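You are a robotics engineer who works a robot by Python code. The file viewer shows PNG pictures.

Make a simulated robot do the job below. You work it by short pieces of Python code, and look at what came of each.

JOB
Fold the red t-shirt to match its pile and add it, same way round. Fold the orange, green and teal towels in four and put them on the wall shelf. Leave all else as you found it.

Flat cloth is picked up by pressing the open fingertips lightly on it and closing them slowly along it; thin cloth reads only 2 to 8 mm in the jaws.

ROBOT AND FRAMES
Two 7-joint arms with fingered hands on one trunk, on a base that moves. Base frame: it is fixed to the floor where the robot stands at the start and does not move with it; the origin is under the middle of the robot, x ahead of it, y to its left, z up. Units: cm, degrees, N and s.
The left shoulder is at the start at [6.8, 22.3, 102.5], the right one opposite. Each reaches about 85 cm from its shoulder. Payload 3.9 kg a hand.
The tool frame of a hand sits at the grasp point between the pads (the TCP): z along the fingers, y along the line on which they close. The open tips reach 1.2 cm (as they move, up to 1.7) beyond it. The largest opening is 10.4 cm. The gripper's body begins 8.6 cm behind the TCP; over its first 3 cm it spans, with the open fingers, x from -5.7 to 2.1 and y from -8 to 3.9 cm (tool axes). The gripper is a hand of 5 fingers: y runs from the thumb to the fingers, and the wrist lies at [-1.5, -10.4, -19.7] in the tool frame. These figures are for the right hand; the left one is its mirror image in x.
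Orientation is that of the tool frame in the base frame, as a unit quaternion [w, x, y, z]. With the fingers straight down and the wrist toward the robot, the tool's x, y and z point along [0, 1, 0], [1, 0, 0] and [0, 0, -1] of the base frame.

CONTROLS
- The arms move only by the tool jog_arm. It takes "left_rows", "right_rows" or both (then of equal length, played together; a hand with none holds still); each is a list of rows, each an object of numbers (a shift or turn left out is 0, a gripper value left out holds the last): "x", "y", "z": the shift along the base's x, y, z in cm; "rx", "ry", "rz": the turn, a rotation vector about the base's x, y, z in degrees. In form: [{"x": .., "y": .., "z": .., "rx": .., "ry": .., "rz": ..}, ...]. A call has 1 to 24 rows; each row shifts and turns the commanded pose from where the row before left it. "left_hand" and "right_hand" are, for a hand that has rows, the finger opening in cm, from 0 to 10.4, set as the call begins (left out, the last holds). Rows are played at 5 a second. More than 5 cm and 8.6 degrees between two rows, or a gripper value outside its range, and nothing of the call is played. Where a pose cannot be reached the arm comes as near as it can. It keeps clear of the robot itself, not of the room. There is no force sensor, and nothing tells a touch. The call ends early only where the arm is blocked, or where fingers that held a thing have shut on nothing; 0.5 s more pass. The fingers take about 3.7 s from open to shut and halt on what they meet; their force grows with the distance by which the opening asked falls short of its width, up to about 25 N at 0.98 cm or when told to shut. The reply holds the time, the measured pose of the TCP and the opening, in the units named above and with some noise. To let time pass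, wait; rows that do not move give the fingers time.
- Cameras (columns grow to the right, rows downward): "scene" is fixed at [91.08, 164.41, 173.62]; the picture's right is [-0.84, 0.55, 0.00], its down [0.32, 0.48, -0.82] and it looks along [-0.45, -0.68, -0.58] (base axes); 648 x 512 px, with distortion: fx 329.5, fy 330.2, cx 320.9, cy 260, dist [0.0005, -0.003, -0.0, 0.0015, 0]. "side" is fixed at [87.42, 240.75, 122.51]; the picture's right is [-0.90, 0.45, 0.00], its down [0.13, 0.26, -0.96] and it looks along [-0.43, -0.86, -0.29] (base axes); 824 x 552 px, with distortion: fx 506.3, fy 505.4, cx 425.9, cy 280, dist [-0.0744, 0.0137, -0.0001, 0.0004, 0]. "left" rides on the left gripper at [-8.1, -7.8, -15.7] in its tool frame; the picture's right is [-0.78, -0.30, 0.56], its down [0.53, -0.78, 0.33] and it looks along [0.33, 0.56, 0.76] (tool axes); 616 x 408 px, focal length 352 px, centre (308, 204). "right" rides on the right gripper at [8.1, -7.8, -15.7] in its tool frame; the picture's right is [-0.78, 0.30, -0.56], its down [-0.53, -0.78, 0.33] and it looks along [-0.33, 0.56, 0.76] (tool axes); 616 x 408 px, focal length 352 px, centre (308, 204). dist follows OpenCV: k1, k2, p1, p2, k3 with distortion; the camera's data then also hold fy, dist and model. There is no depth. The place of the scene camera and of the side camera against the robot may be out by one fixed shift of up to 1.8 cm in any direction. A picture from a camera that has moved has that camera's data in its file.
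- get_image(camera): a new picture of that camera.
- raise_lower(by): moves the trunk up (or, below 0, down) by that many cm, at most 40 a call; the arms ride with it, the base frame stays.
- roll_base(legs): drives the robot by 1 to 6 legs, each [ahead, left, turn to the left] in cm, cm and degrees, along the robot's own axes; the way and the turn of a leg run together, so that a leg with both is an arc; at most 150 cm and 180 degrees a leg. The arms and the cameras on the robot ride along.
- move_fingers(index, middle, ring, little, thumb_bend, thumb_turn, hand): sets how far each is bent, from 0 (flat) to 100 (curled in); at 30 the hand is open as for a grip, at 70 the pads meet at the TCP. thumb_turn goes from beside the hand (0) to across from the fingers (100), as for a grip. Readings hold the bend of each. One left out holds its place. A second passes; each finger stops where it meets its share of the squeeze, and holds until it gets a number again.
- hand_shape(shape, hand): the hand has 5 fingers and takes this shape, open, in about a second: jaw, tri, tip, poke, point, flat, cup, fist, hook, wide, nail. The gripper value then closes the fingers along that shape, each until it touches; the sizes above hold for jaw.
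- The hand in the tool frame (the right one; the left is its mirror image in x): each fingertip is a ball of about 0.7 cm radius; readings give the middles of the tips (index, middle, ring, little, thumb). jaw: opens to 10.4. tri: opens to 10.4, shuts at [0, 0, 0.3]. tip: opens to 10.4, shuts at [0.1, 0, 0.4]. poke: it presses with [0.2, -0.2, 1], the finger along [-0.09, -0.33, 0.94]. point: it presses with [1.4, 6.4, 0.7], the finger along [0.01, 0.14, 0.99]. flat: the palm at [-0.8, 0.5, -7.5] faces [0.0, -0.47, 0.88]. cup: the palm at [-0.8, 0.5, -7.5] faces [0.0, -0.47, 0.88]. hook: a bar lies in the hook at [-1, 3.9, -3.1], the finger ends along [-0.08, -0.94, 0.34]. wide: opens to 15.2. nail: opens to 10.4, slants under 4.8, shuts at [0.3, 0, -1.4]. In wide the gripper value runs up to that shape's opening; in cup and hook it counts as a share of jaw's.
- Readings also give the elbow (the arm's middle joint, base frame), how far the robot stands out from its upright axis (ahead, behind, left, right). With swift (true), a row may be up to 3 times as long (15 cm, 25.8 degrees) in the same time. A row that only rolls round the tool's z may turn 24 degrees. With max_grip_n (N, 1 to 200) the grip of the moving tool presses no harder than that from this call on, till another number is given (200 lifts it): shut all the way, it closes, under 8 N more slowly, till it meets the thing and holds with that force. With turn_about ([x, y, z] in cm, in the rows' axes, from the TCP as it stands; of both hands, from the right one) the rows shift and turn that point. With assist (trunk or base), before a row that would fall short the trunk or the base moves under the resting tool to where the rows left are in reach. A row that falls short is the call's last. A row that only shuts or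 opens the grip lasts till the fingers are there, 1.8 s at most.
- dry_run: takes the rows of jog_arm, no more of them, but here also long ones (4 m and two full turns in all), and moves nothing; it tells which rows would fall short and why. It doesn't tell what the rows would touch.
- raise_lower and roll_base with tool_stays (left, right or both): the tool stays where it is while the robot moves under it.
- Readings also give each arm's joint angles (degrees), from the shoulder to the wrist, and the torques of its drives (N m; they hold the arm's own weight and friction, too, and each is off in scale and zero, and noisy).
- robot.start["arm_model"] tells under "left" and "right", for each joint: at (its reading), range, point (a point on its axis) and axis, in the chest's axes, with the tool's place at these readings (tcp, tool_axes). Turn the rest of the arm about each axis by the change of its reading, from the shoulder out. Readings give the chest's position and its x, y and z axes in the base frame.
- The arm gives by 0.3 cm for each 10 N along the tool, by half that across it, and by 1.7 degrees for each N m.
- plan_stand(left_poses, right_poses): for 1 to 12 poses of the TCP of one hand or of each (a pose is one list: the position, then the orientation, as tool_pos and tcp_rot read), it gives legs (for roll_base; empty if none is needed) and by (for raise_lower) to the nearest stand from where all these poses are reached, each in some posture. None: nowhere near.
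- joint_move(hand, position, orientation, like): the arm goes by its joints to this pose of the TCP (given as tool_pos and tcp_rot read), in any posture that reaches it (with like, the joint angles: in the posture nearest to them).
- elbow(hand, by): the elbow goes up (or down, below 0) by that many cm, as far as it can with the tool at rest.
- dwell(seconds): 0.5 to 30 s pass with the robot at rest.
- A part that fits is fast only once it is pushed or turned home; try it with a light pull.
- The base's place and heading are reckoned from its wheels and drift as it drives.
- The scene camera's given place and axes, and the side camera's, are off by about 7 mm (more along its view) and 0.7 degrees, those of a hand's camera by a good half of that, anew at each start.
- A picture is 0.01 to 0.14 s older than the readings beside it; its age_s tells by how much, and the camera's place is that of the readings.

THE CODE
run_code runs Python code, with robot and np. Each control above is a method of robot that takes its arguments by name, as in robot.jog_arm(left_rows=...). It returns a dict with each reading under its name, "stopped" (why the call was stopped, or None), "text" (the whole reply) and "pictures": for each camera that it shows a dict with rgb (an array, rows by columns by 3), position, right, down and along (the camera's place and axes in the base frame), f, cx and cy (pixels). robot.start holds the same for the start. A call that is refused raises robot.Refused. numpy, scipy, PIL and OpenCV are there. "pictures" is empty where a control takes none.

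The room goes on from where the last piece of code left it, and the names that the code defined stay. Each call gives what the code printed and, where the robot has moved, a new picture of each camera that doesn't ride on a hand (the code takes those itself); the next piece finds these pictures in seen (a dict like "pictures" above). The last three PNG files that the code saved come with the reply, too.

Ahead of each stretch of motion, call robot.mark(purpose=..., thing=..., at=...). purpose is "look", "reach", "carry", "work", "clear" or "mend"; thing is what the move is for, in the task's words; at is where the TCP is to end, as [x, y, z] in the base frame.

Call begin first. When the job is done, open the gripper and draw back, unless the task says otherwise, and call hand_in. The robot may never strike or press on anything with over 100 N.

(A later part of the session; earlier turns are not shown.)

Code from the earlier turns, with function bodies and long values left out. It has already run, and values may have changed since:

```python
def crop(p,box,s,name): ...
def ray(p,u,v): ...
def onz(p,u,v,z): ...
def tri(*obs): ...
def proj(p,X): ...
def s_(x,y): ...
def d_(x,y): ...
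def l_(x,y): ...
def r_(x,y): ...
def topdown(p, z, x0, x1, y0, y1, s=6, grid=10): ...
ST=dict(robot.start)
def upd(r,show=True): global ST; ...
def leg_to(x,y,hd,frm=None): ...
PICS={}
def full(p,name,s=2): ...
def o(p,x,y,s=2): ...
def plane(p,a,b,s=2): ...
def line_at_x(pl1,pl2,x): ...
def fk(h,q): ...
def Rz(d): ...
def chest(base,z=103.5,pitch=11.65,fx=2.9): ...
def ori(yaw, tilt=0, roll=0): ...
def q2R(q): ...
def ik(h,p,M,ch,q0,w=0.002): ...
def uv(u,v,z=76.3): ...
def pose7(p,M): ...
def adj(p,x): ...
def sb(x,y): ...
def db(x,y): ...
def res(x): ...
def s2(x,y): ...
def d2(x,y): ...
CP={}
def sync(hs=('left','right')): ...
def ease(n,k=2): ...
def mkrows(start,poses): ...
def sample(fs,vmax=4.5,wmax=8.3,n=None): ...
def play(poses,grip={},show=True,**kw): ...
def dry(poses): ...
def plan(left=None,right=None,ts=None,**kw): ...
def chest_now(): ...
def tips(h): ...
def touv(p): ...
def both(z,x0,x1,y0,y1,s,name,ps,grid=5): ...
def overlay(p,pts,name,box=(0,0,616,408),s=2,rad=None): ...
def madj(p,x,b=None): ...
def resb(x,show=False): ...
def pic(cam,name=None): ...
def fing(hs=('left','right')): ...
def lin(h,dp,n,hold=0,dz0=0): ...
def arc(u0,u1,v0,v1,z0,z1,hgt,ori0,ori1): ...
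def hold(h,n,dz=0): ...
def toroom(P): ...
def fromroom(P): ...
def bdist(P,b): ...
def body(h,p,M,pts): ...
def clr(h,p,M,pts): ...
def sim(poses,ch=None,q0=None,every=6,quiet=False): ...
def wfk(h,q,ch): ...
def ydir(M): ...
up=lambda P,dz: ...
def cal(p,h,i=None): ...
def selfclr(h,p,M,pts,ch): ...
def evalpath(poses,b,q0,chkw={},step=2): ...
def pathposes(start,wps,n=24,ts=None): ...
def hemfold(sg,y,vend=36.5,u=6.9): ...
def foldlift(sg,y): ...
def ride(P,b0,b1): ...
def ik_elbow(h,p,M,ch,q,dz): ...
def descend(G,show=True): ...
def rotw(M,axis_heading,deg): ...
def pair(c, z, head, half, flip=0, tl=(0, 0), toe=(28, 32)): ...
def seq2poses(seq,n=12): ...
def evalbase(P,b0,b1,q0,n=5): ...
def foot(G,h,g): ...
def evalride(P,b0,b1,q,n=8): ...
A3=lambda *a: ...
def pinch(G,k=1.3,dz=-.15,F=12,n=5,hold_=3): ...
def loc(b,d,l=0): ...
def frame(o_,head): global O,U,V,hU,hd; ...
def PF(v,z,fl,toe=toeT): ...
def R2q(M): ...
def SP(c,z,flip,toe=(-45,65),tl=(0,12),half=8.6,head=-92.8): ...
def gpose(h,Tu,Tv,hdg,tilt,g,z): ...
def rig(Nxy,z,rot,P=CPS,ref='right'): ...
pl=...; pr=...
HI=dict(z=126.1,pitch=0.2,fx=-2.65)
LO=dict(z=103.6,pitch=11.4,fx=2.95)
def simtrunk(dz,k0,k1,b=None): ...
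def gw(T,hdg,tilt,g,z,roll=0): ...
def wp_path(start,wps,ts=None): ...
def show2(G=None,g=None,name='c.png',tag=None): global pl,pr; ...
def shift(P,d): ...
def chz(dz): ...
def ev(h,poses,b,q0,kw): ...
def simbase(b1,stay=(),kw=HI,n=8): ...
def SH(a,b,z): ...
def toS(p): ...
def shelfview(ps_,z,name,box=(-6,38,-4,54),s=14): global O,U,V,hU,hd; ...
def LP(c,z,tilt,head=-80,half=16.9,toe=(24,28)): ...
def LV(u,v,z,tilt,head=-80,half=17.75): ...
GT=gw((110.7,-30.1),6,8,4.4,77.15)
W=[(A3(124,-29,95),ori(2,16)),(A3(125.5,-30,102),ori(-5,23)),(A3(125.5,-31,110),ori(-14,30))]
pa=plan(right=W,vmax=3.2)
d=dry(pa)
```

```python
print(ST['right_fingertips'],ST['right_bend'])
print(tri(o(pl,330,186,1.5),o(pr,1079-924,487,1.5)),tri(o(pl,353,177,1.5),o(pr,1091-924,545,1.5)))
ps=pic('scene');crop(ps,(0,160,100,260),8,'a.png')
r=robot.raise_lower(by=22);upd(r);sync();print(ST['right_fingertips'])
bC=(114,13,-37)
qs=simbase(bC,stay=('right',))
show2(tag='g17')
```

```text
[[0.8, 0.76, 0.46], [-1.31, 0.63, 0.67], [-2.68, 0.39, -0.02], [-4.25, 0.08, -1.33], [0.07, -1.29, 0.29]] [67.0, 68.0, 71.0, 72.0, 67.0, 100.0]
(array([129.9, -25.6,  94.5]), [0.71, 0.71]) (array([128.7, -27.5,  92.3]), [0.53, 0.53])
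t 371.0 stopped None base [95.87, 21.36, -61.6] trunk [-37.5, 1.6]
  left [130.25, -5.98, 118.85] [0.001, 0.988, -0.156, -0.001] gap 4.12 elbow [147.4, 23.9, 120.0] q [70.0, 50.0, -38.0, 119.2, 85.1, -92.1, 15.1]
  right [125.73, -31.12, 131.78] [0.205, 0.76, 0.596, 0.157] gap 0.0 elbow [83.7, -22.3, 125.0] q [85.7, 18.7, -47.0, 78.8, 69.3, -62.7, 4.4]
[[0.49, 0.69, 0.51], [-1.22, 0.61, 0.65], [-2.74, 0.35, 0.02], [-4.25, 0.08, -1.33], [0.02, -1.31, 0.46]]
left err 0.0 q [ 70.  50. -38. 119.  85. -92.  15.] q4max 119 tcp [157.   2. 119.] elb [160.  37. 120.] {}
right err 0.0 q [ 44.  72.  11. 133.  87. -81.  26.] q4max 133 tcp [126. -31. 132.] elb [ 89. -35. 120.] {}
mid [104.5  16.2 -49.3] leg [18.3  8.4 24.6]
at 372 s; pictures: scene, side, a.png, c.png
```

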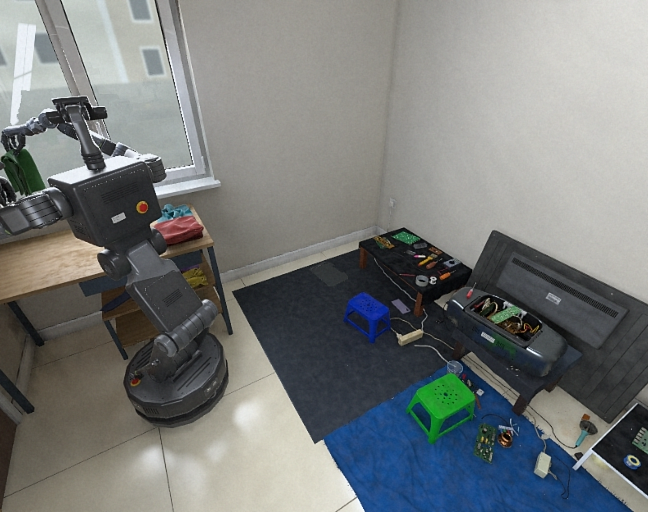

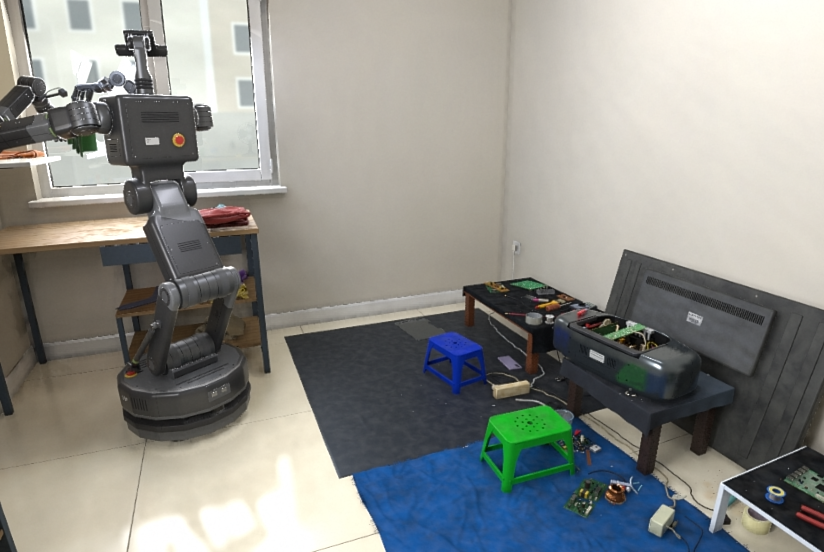

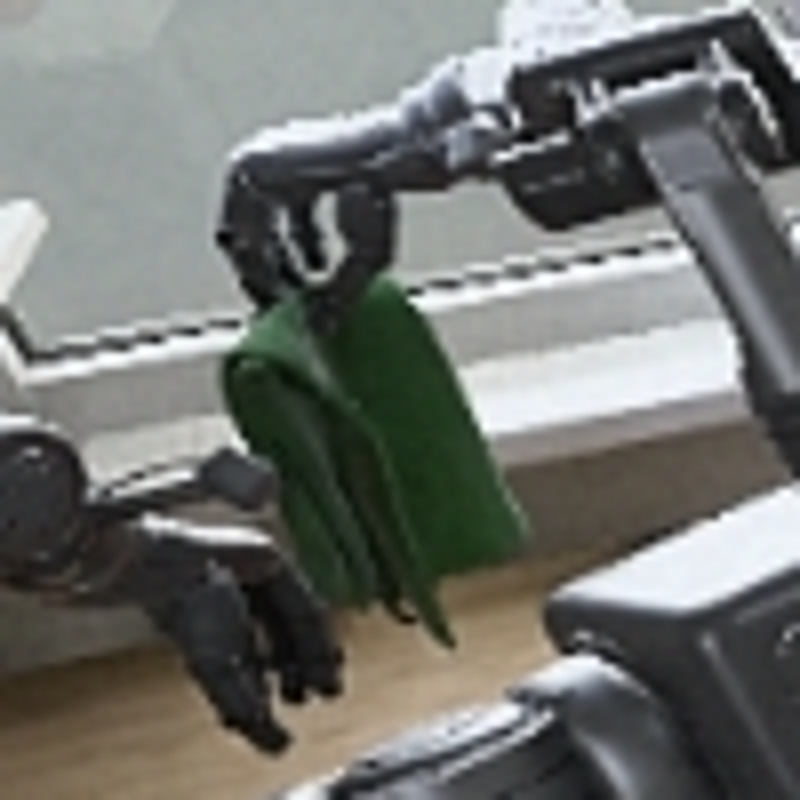

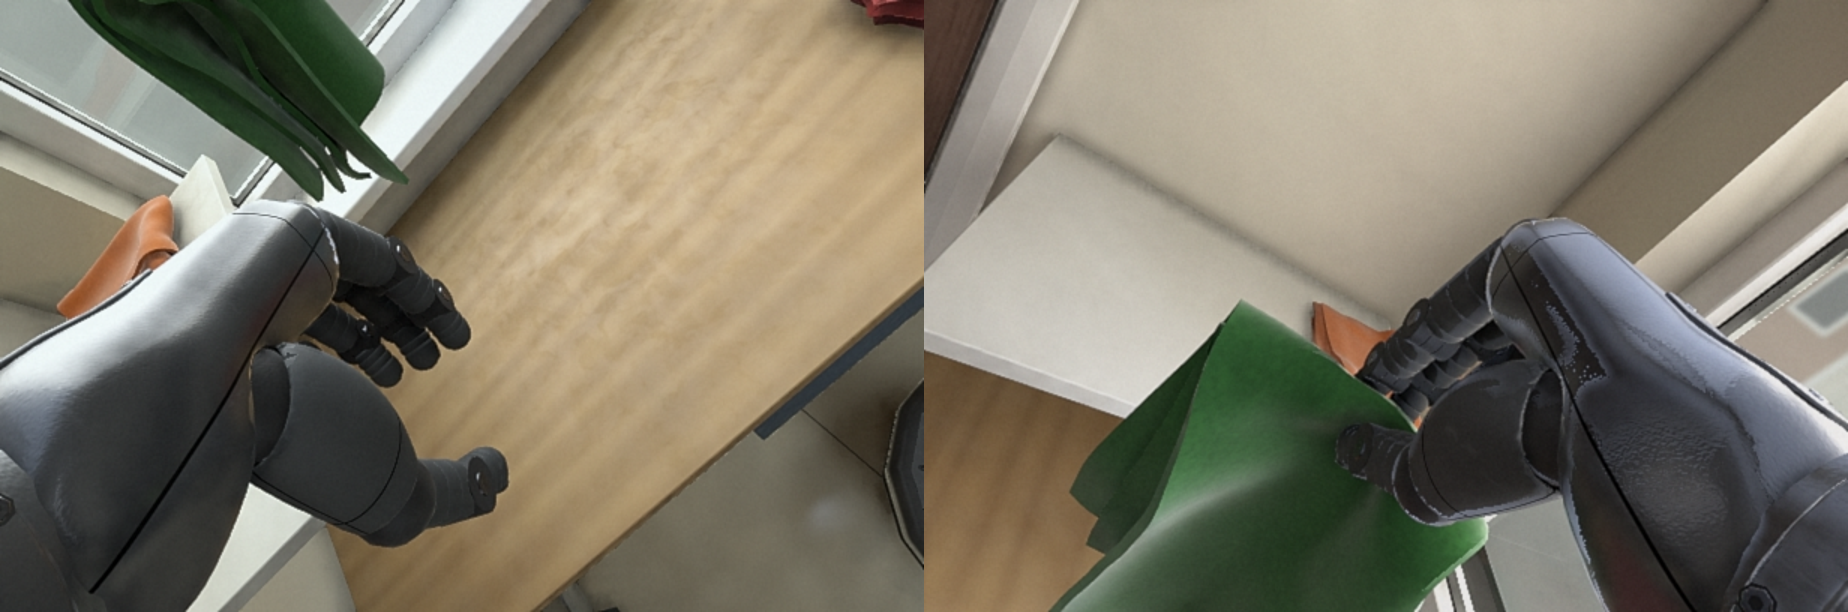

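```python
print(tri(o(PICS['g16l'],418,157,1.5),(ps,56.4,240.1)),tri(o(PICS['g16l'],378,88,1.5),(ps,65.5,228)))
r=robot.roll_base(legs=[leg_to(*bC)],tool_stays='right');upd(r);sync()
show2(tag='g18')
print(toS(onz(*o(pr,0,0),109.75)))
shelfview([pl,pr],109.75,'a.png',s=12)
```

```text
(array([125. , -27.3,  88.2]), [0.86, 0.86]) (array([121.9, -40.3,  87.3]), [0.1, 0.1])
t 377.8 stopped None base [113.94, 13.07, -36.9] trunk [-37.5, 1.7]
  left [156.49, 2.58, 118.95] [0.001, 0.998, 0.059, 0.0] gap 4.12 elbow [159.9, 36.9, 120.0] q [70.1, 49.9, -38.1, 119.1, 85.0, -92.1, 15.0]
  right [125.68, -30.89, 131.96] [0.204, 0.76, 0.597, 0.159] gap 0.0 elbow [80.7, -30.6, 129.1] q [61.0, 95.9, -19.0, 132.6, 96.6, -55.2, 25.6]
[ 45.5 -18.7]
at 378 s; pictures: scene, side, c.png, a.png
```

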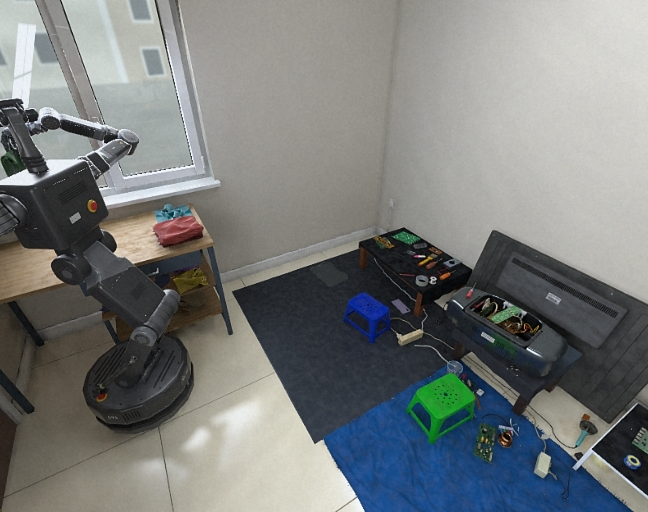

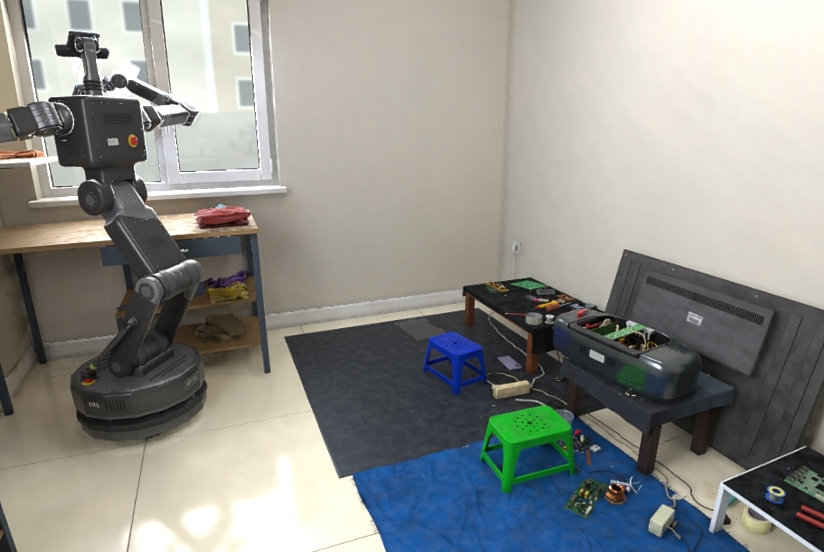

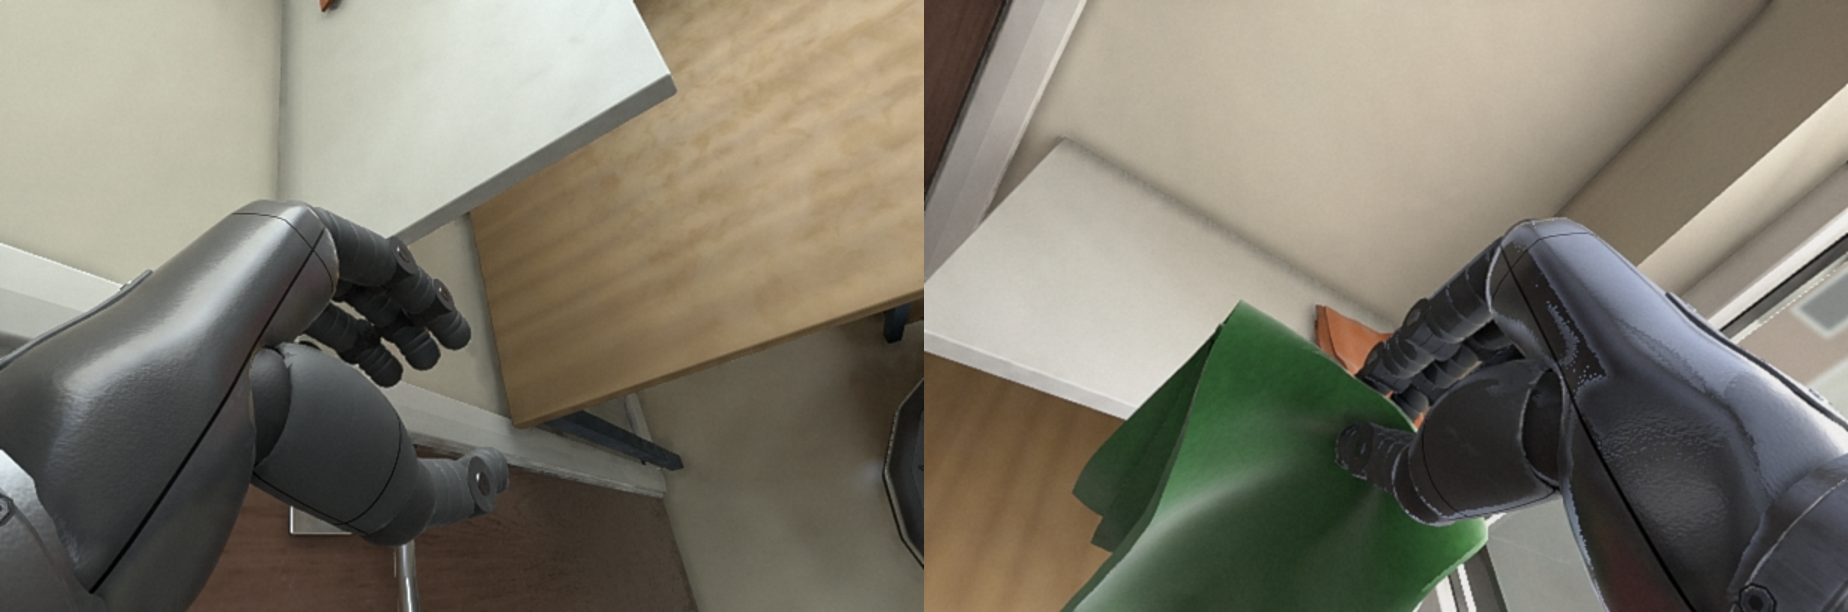

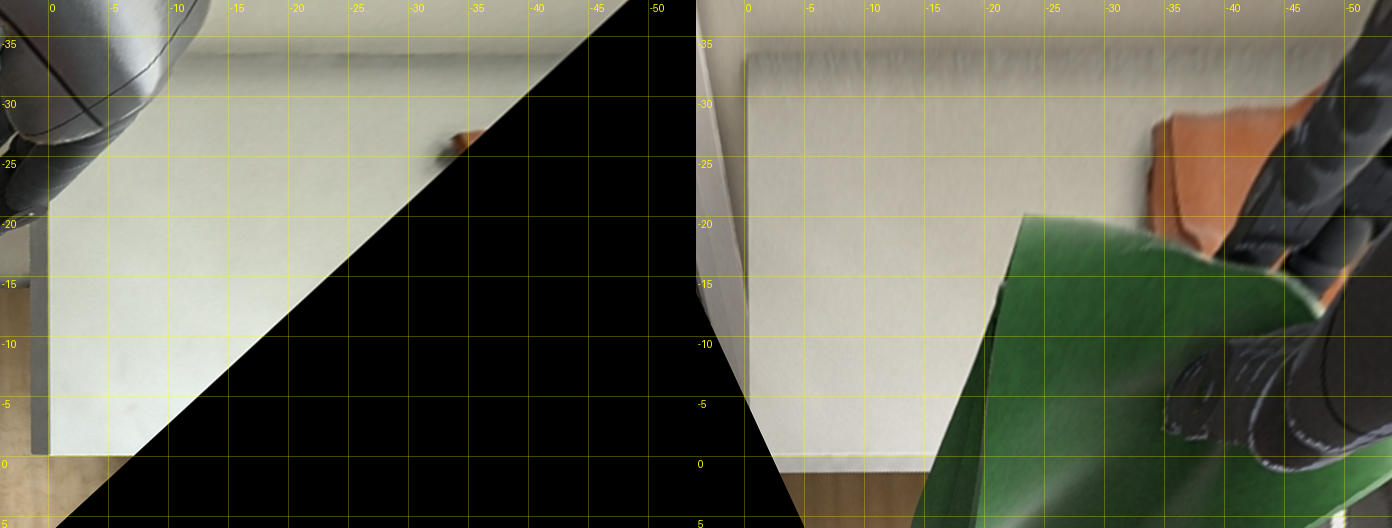

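```python
W=[(SH(2,20,133),ori(-10,33)),(SH(20,22.5,132.5),ori(-5,35)),(SH(26.3,23,130.5),ori(-4,36))]
pa=plan(right=W,vmax=3.5);d=dry(pa);sim(pa,quiet=True)
if 'every row' in d['text']:
    play(pa);show2(tag='g19')
```

```text
15 rows: every row is in reach
right fingertips at the last pose, as now bent (base frame): [[169.6, -38.2, 130.5], [169.4, -39.9, 130.4], [168.7, -41.3, 130.7], [167.7, -42.8, 131.6], [167.9, -38.6, 129.4]]
right maxerr 0.0 clear {'wall2': (4.1, 14)}
t 383.9 stopped None base [113.93, 13.08, -36.9] trunk [-37.5, 1.7]
  left [156.64, 2.65, 118.91] [0.001, 0.998, 0.058, 0.0] gap 4.12 elbow [159.9, 37.0, 120.1] q [70.1, 50.1, -38.0, 119.4, 85.1, -92.2, 15.2]
  right [168.71, -38.6, 130.42] [0.226, 0.697, 0.648, 0.209] gap 0.0 elbow [123.2, -30.0, 125.8] q [86.9, 13.8, -40.7, 48.3, 64.7, -49.7, -12.5]
at 384 s; pictures: scene, side, c.png
```

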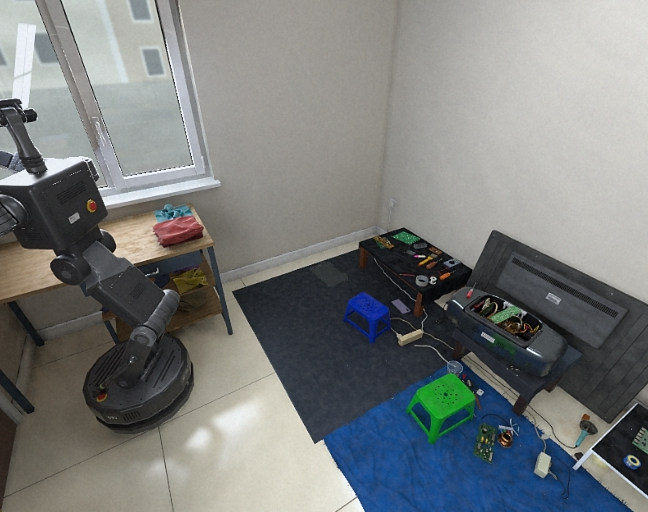

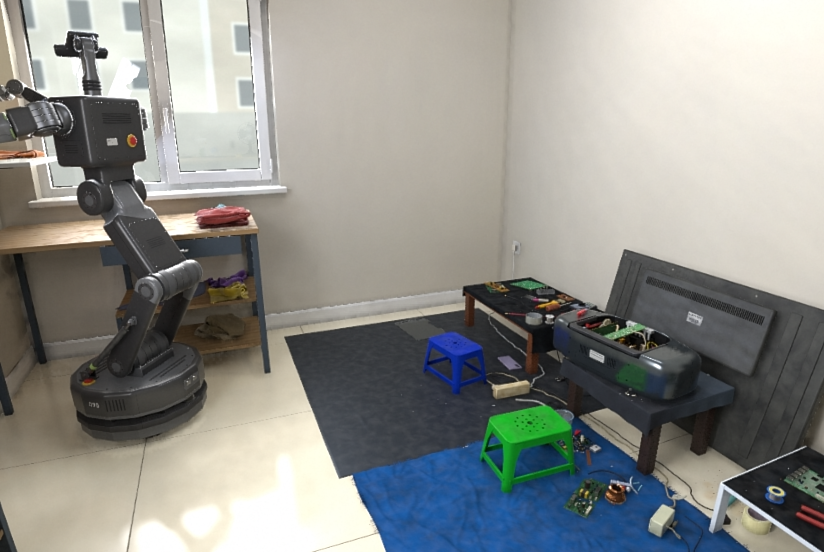

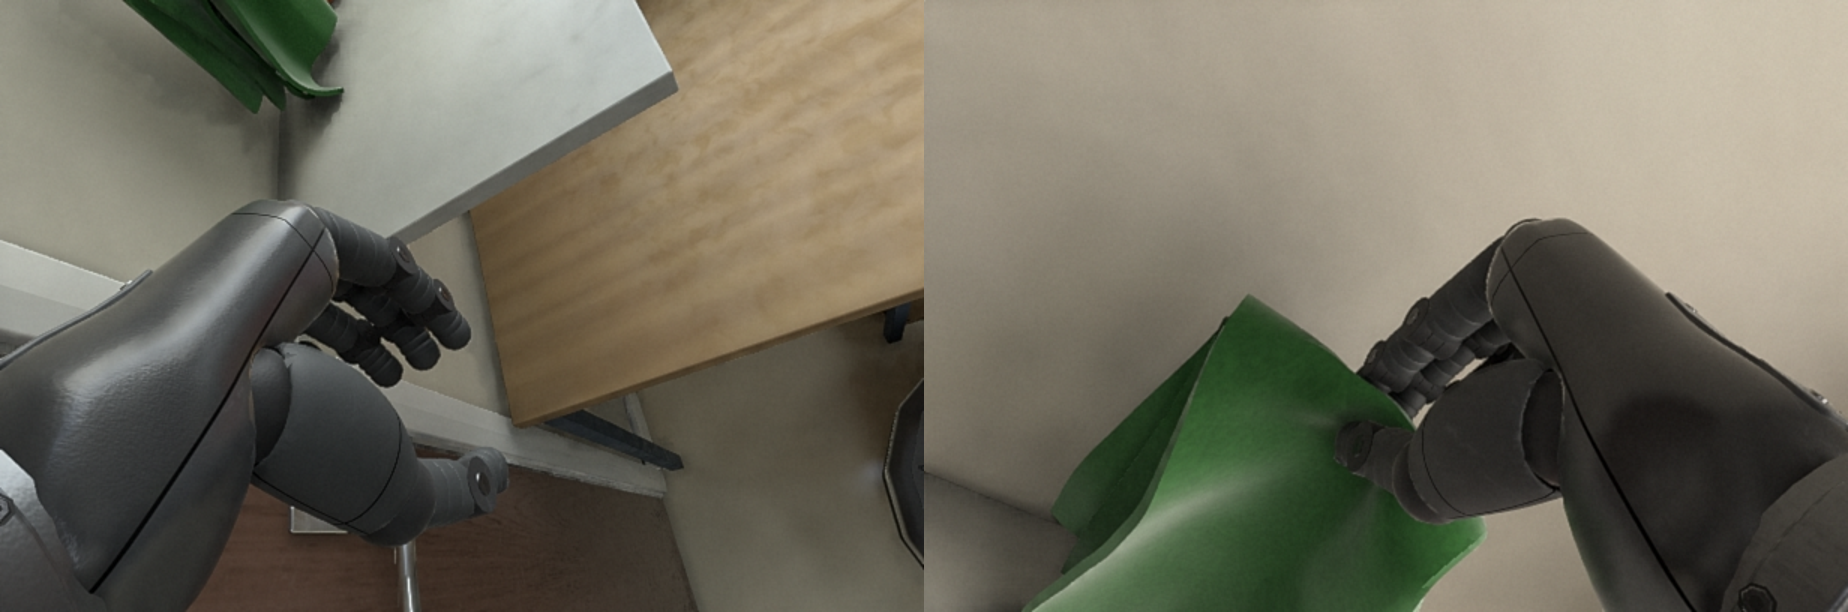

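```python
def tS(p): return (*toS(p),round(p[2],1))
print('tip',tS(onz(*o(pl,343,90,1.5),110)),'closed corner',tS(onz(*o(pl,336,20,1.5),110)),tS(onz(*o(pl,336,20,1.5),111)))
x,e=tri(o(pl,256,113,1.5),o(pr,1052-924,515,1.5));print(tS(x),e)
x,e=tri(o(pl,280,108,1.5),o(pr,1066-924,560,1.5));print(tS(x),e)
print(tS(CP['right'][0]))
crop(pl,(60,0,260,110),7,'a.png');crop(pr,(40,180,400,408),4,'b.png')
```

```text
tip (np.float64(24.4), np.float64(18.7), np.float64(110.0)) closed corner (np.float64(24.7), np.float64(29.9), np.float64(110.0)) (np.float64(23.8), np.float64(27.7), np.float64(111.0))
(np.float64(30.5), np.float64(16.4), np.float64(114.6)) [0.02, 0.02]
(np.float64(29.8), np.float64(18.2), np.float64(112.7)) [0.13, 0.13]
(np.float64(26.3), np.float64(23.0), np.float64(130.5))
at 384 s; pictures: a.png, b.png
```

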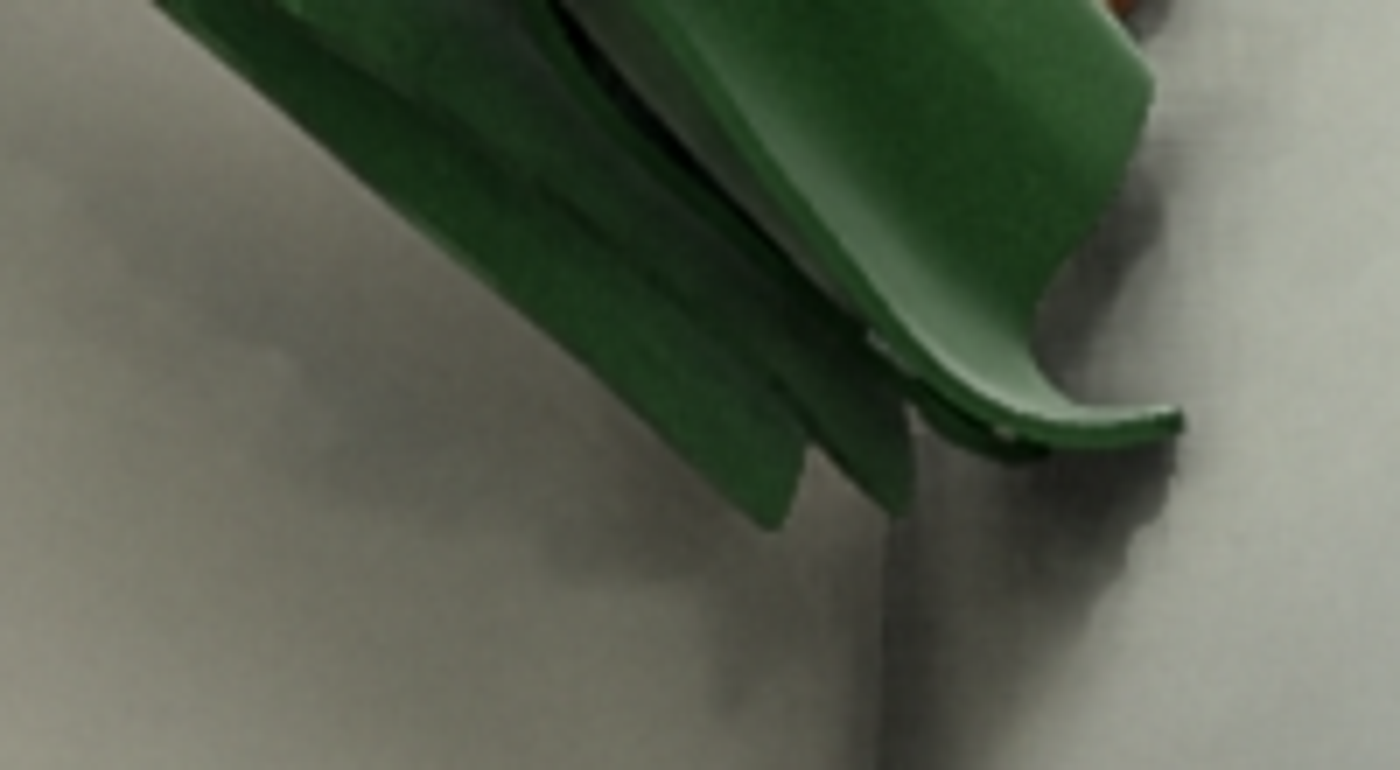

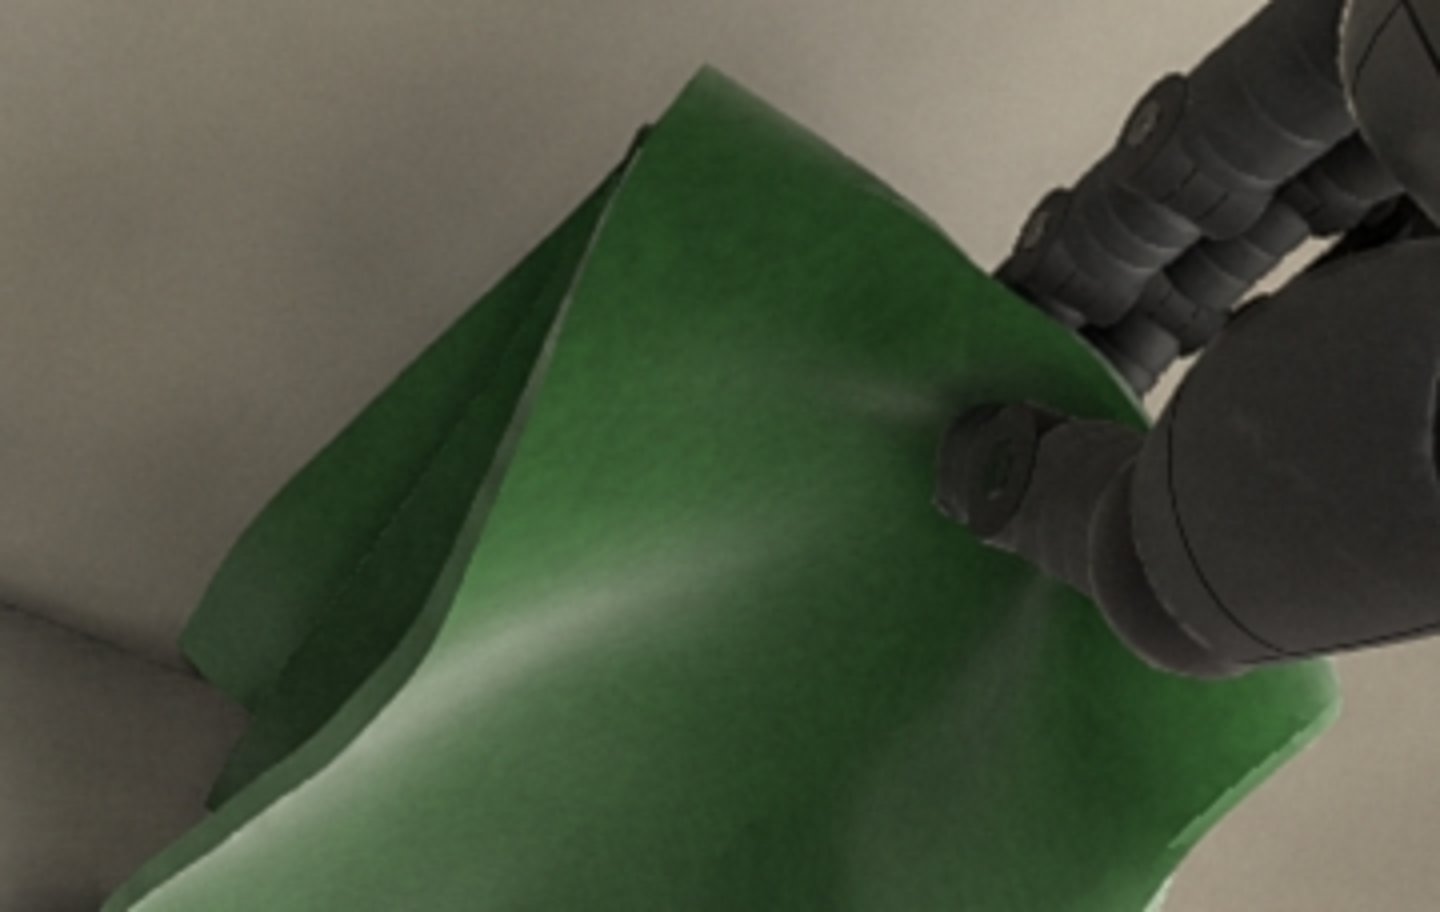

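```python
W=[(SH(27.2,23.2,132.6),ori(-4,35)),(SH(24.5,23.3,130.2),ori(-4,33)),(SH(21,23.5,126.5),ori(-4,30))]
pa=plan(right=W,vmax=1.7);d=dry(pa);sim(pa,quiet=True)
if 'every row' in d['text']:
    play(pa);show2(tag='g20');crop(pl,(60,0,300,130),6,'a.png')
```

```text
11 rows: every row is in reach
right fingertips at the last pose, as now bent (base frame): [[164.3, -38.3, 126.5], [164.1, -39.9, 126.3], [163.3, -41.5, 126.7], [162.5, -42.9, 127.7], [162.4, -38.6, 125.5]]
right maxerr 0.0 clear {'wall2': (3.1, 2)}
t 388.1 stopped None base [113.93, 13.07, -36.9] trunk [-37.5, 1.7]
  left [156.63, 2.61, 118.9] [0.001, 0.998, 0.058, 0.0] gap 4.12 elbow [159.9, 37.0, 120.1] q [69.9, 50.1, -38.1, 119.4, 85.0, -92.0, 15.1]
  right [163.39, -38.68, 126.53] [0.191, 0.706, 0.659, 0.177] gap 0.0 elbow [118.9, -33.0, 122.7] q [80.7, 23.0, -42.5, 64.2, 64.5, -56.4, -5.3]
at 388 s; pictures: scene, side, c.png, a.png
```

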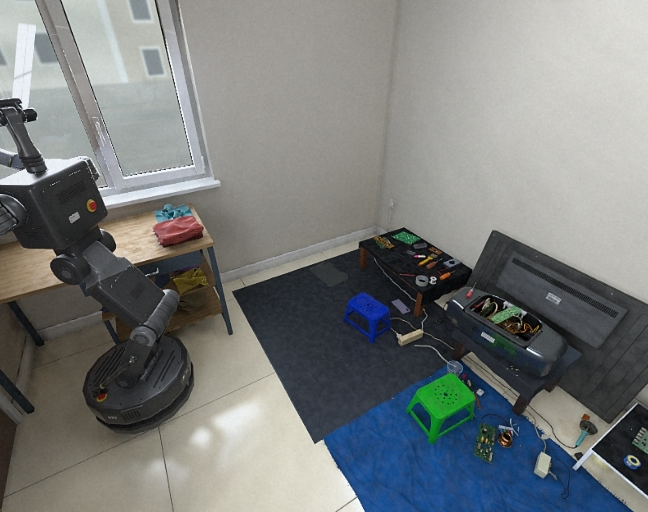

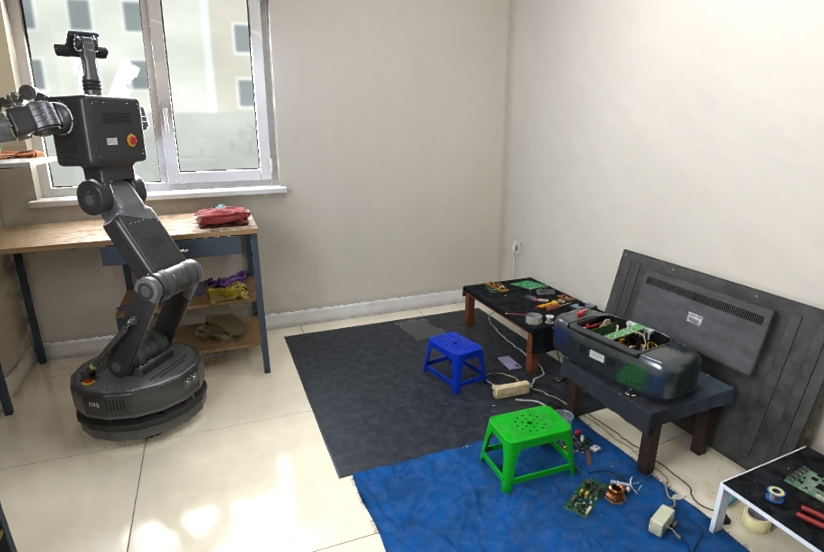

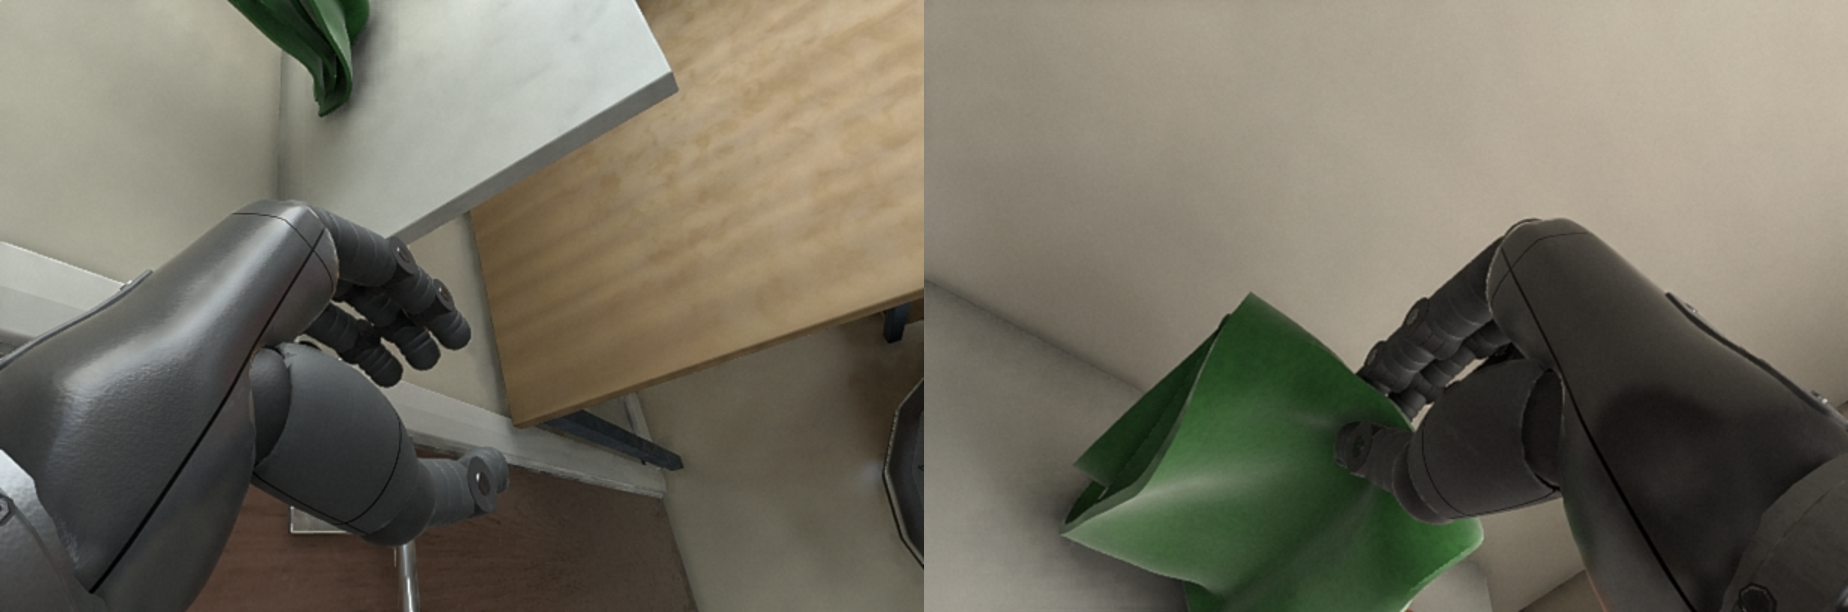

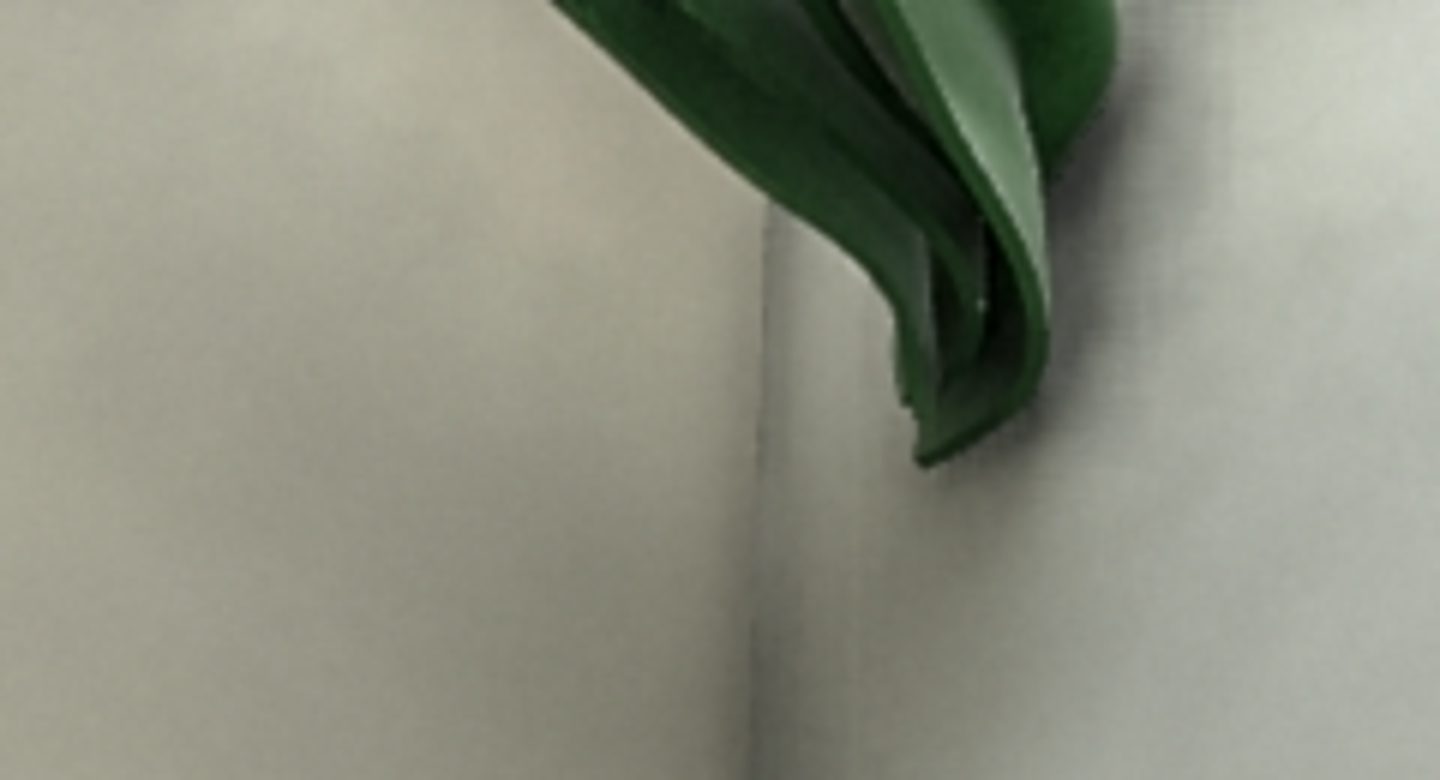

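```python
print(tS(onz(*o(pl,320,116,1.5),110)))
W=[(SH(15.5,23.7,120.3),ori(-4,22)),(SH(10.3,23.9,114.3),ori(-4,11))]
pa=plan(right=W,vmax=2.2);d=dry(pa);sim(pa,quiet=True)
if 'every row' in d['text']:
    play(pa);show2(tag='g21');shelfview([pl,pr],110.4,'a.png',box=(-4,36,6,40),s=20)
```

```text
(np.float64(27.4), np.float64(17.6), np.float64(110.0))
10 rows: every row is in reach
right fingertips at the last pose, as now bent (base frame): [[153.6, -38.0, 114.0], [153.2, -39.5, 113.8], [152.7, -41.1, 114.5], [152.2, -42.6, 115.6], [151.5, -38.2, 113.7]]
right maxerr 0.0 clear {'shelf': (7.3, 9)}
t 390.6 stopped None base [113.93, 13.07, -36.9] trunk [-37.5, 1.7]
  left [156.61, 2.58, 118.91] [0.001, 0.998, 0.058, 0.0] gap 4.12 elbow [159.9, 36.9, 120.1] q [70.0, 50.0, -38.1, 119.3, 85.0, -92.1, 15.1]
  right [152.64, -38.41, 114.4] [0.072, 0.729, 0.677, 0.068] gap 0.0 elbow [111.2, -35.8, 118.4] q [70.7, 36.8, -46.8, 82.7, 66.9, -69.2, 1.7]
at 391 s; pictures: scene, side, c.png, a.png
```

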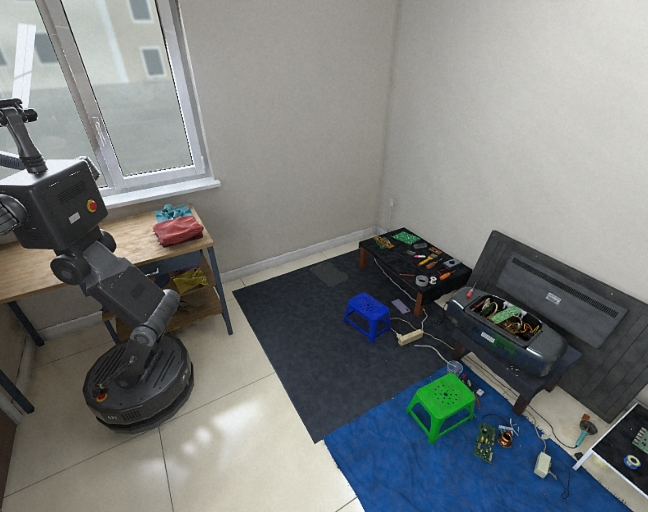

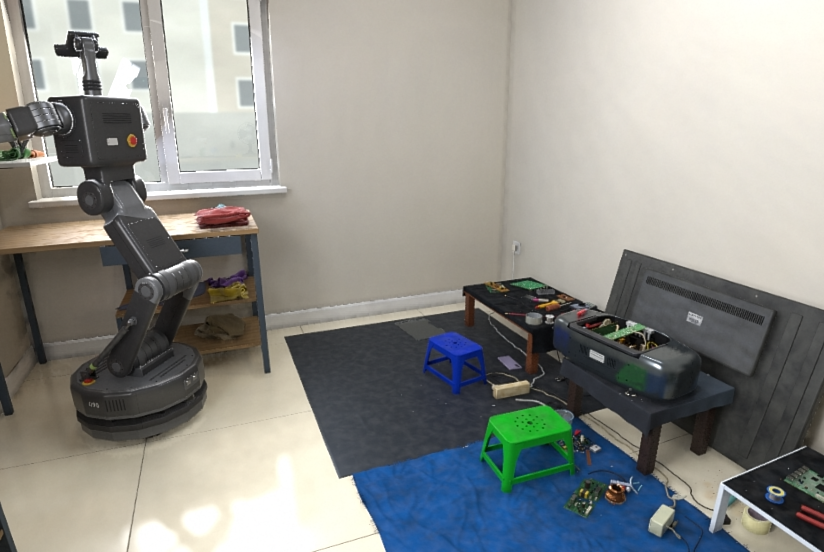

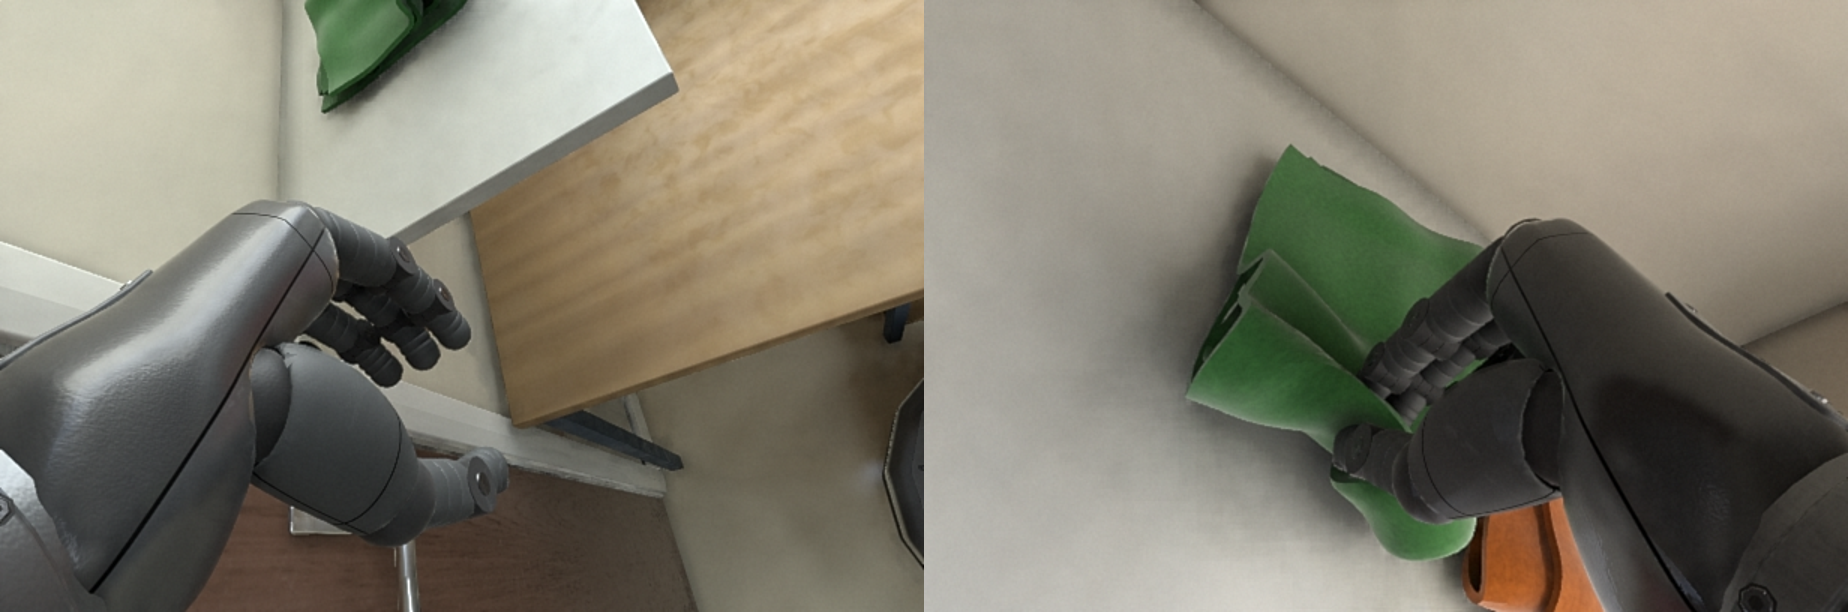

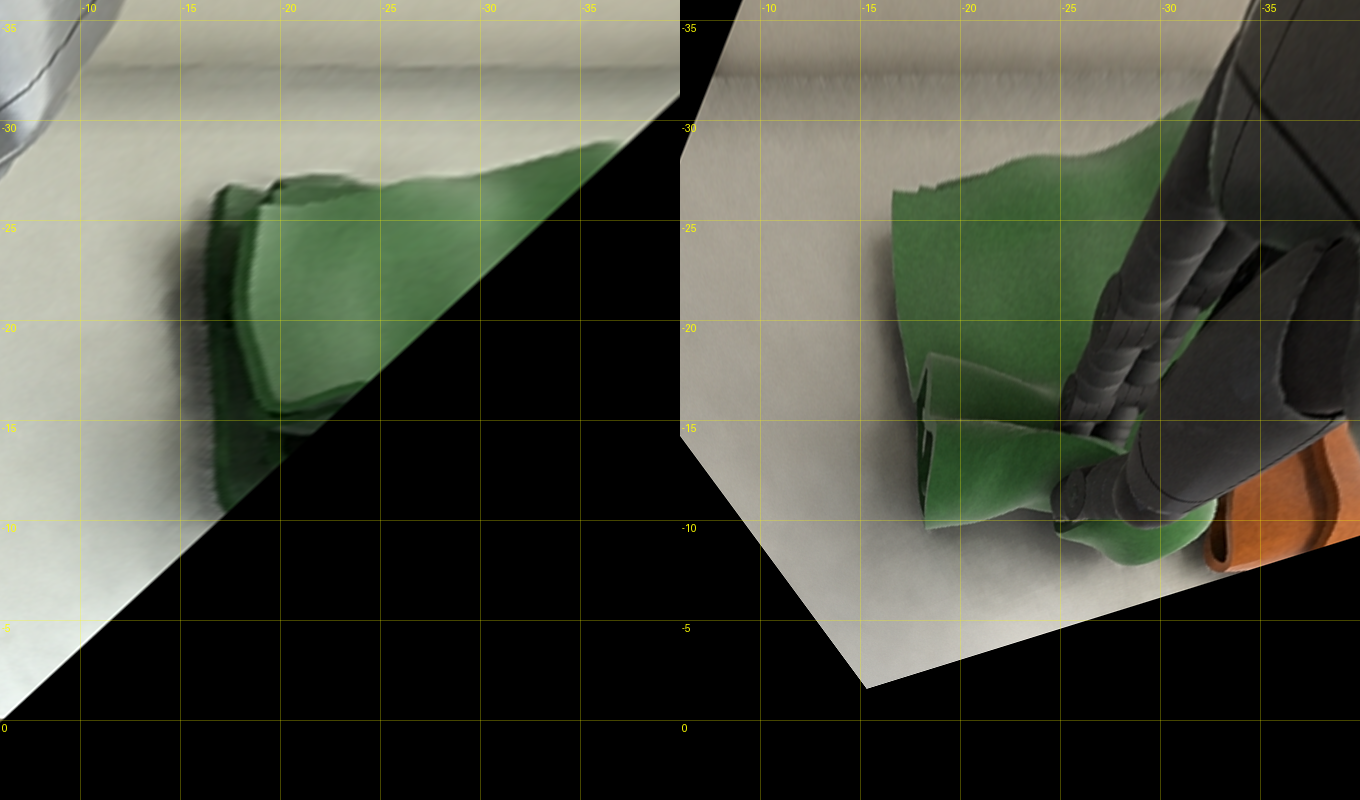

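```python
E=(SH(8.0,23.9,111.75),ori(-4,8))
robot.mark(purpose='carry',thing='green towel',at=[float(v) for v in E[0]])
pa=plan(right=[E],n=4);play(pa)
robot.mark(purpose='clear',thing='green towel',at=[float(v) for v in SH(6,24,117)])
play({'right':lin('right',-ydir(E[1])*1.8+A3(0,0,.1),7,1)},grip={'right':4.6})
show2()
```

```text
t 391.9 stopped None base [113.94, 13.08, -36.9] trunk [-37.5, 1.7]
  left [156.65, 2.69, 118.89] [0.001, 0.998, 0.059, -0.001] gap 4.12 elbow [159.9, 36.9, 120.1] q [70.0, 50.0, -38.1, 119.2, 85.0, -92.1, 15.0]
  right [150.57, -38.14, 112.46] [0.057, 0.729, 0.68, 0.052] gap 0.0 elbow [109.6, -36.1, 117.7] q [68.4, 39.3, -46.9, 86.0, 67.4, -70.5, 2.2]
t 394.0 stopped None base [113.94, 13.07, -36.9] trunk [-37.5, 1.7]
  left [156.63, 2.62, 118.9] [0.001, 0.998, 0.059, 0.0] gap 4.12 elbow [159.9, 36.9, 120.1] q [70.0, 50.0, -38.1, 119.2, 85.0, -92.1, 15.1]
  right [148.6, -38.09, 112.08] [0.054, 0.73, 0.68, 0.05] gap 4.68 elbow [107.7, -36.4, 117.4] q [66.6, 42.4, -46.0, 90.0, 68.2, -70.9, 3.3]
at 394 s; pictures: scene, side, c.png
```

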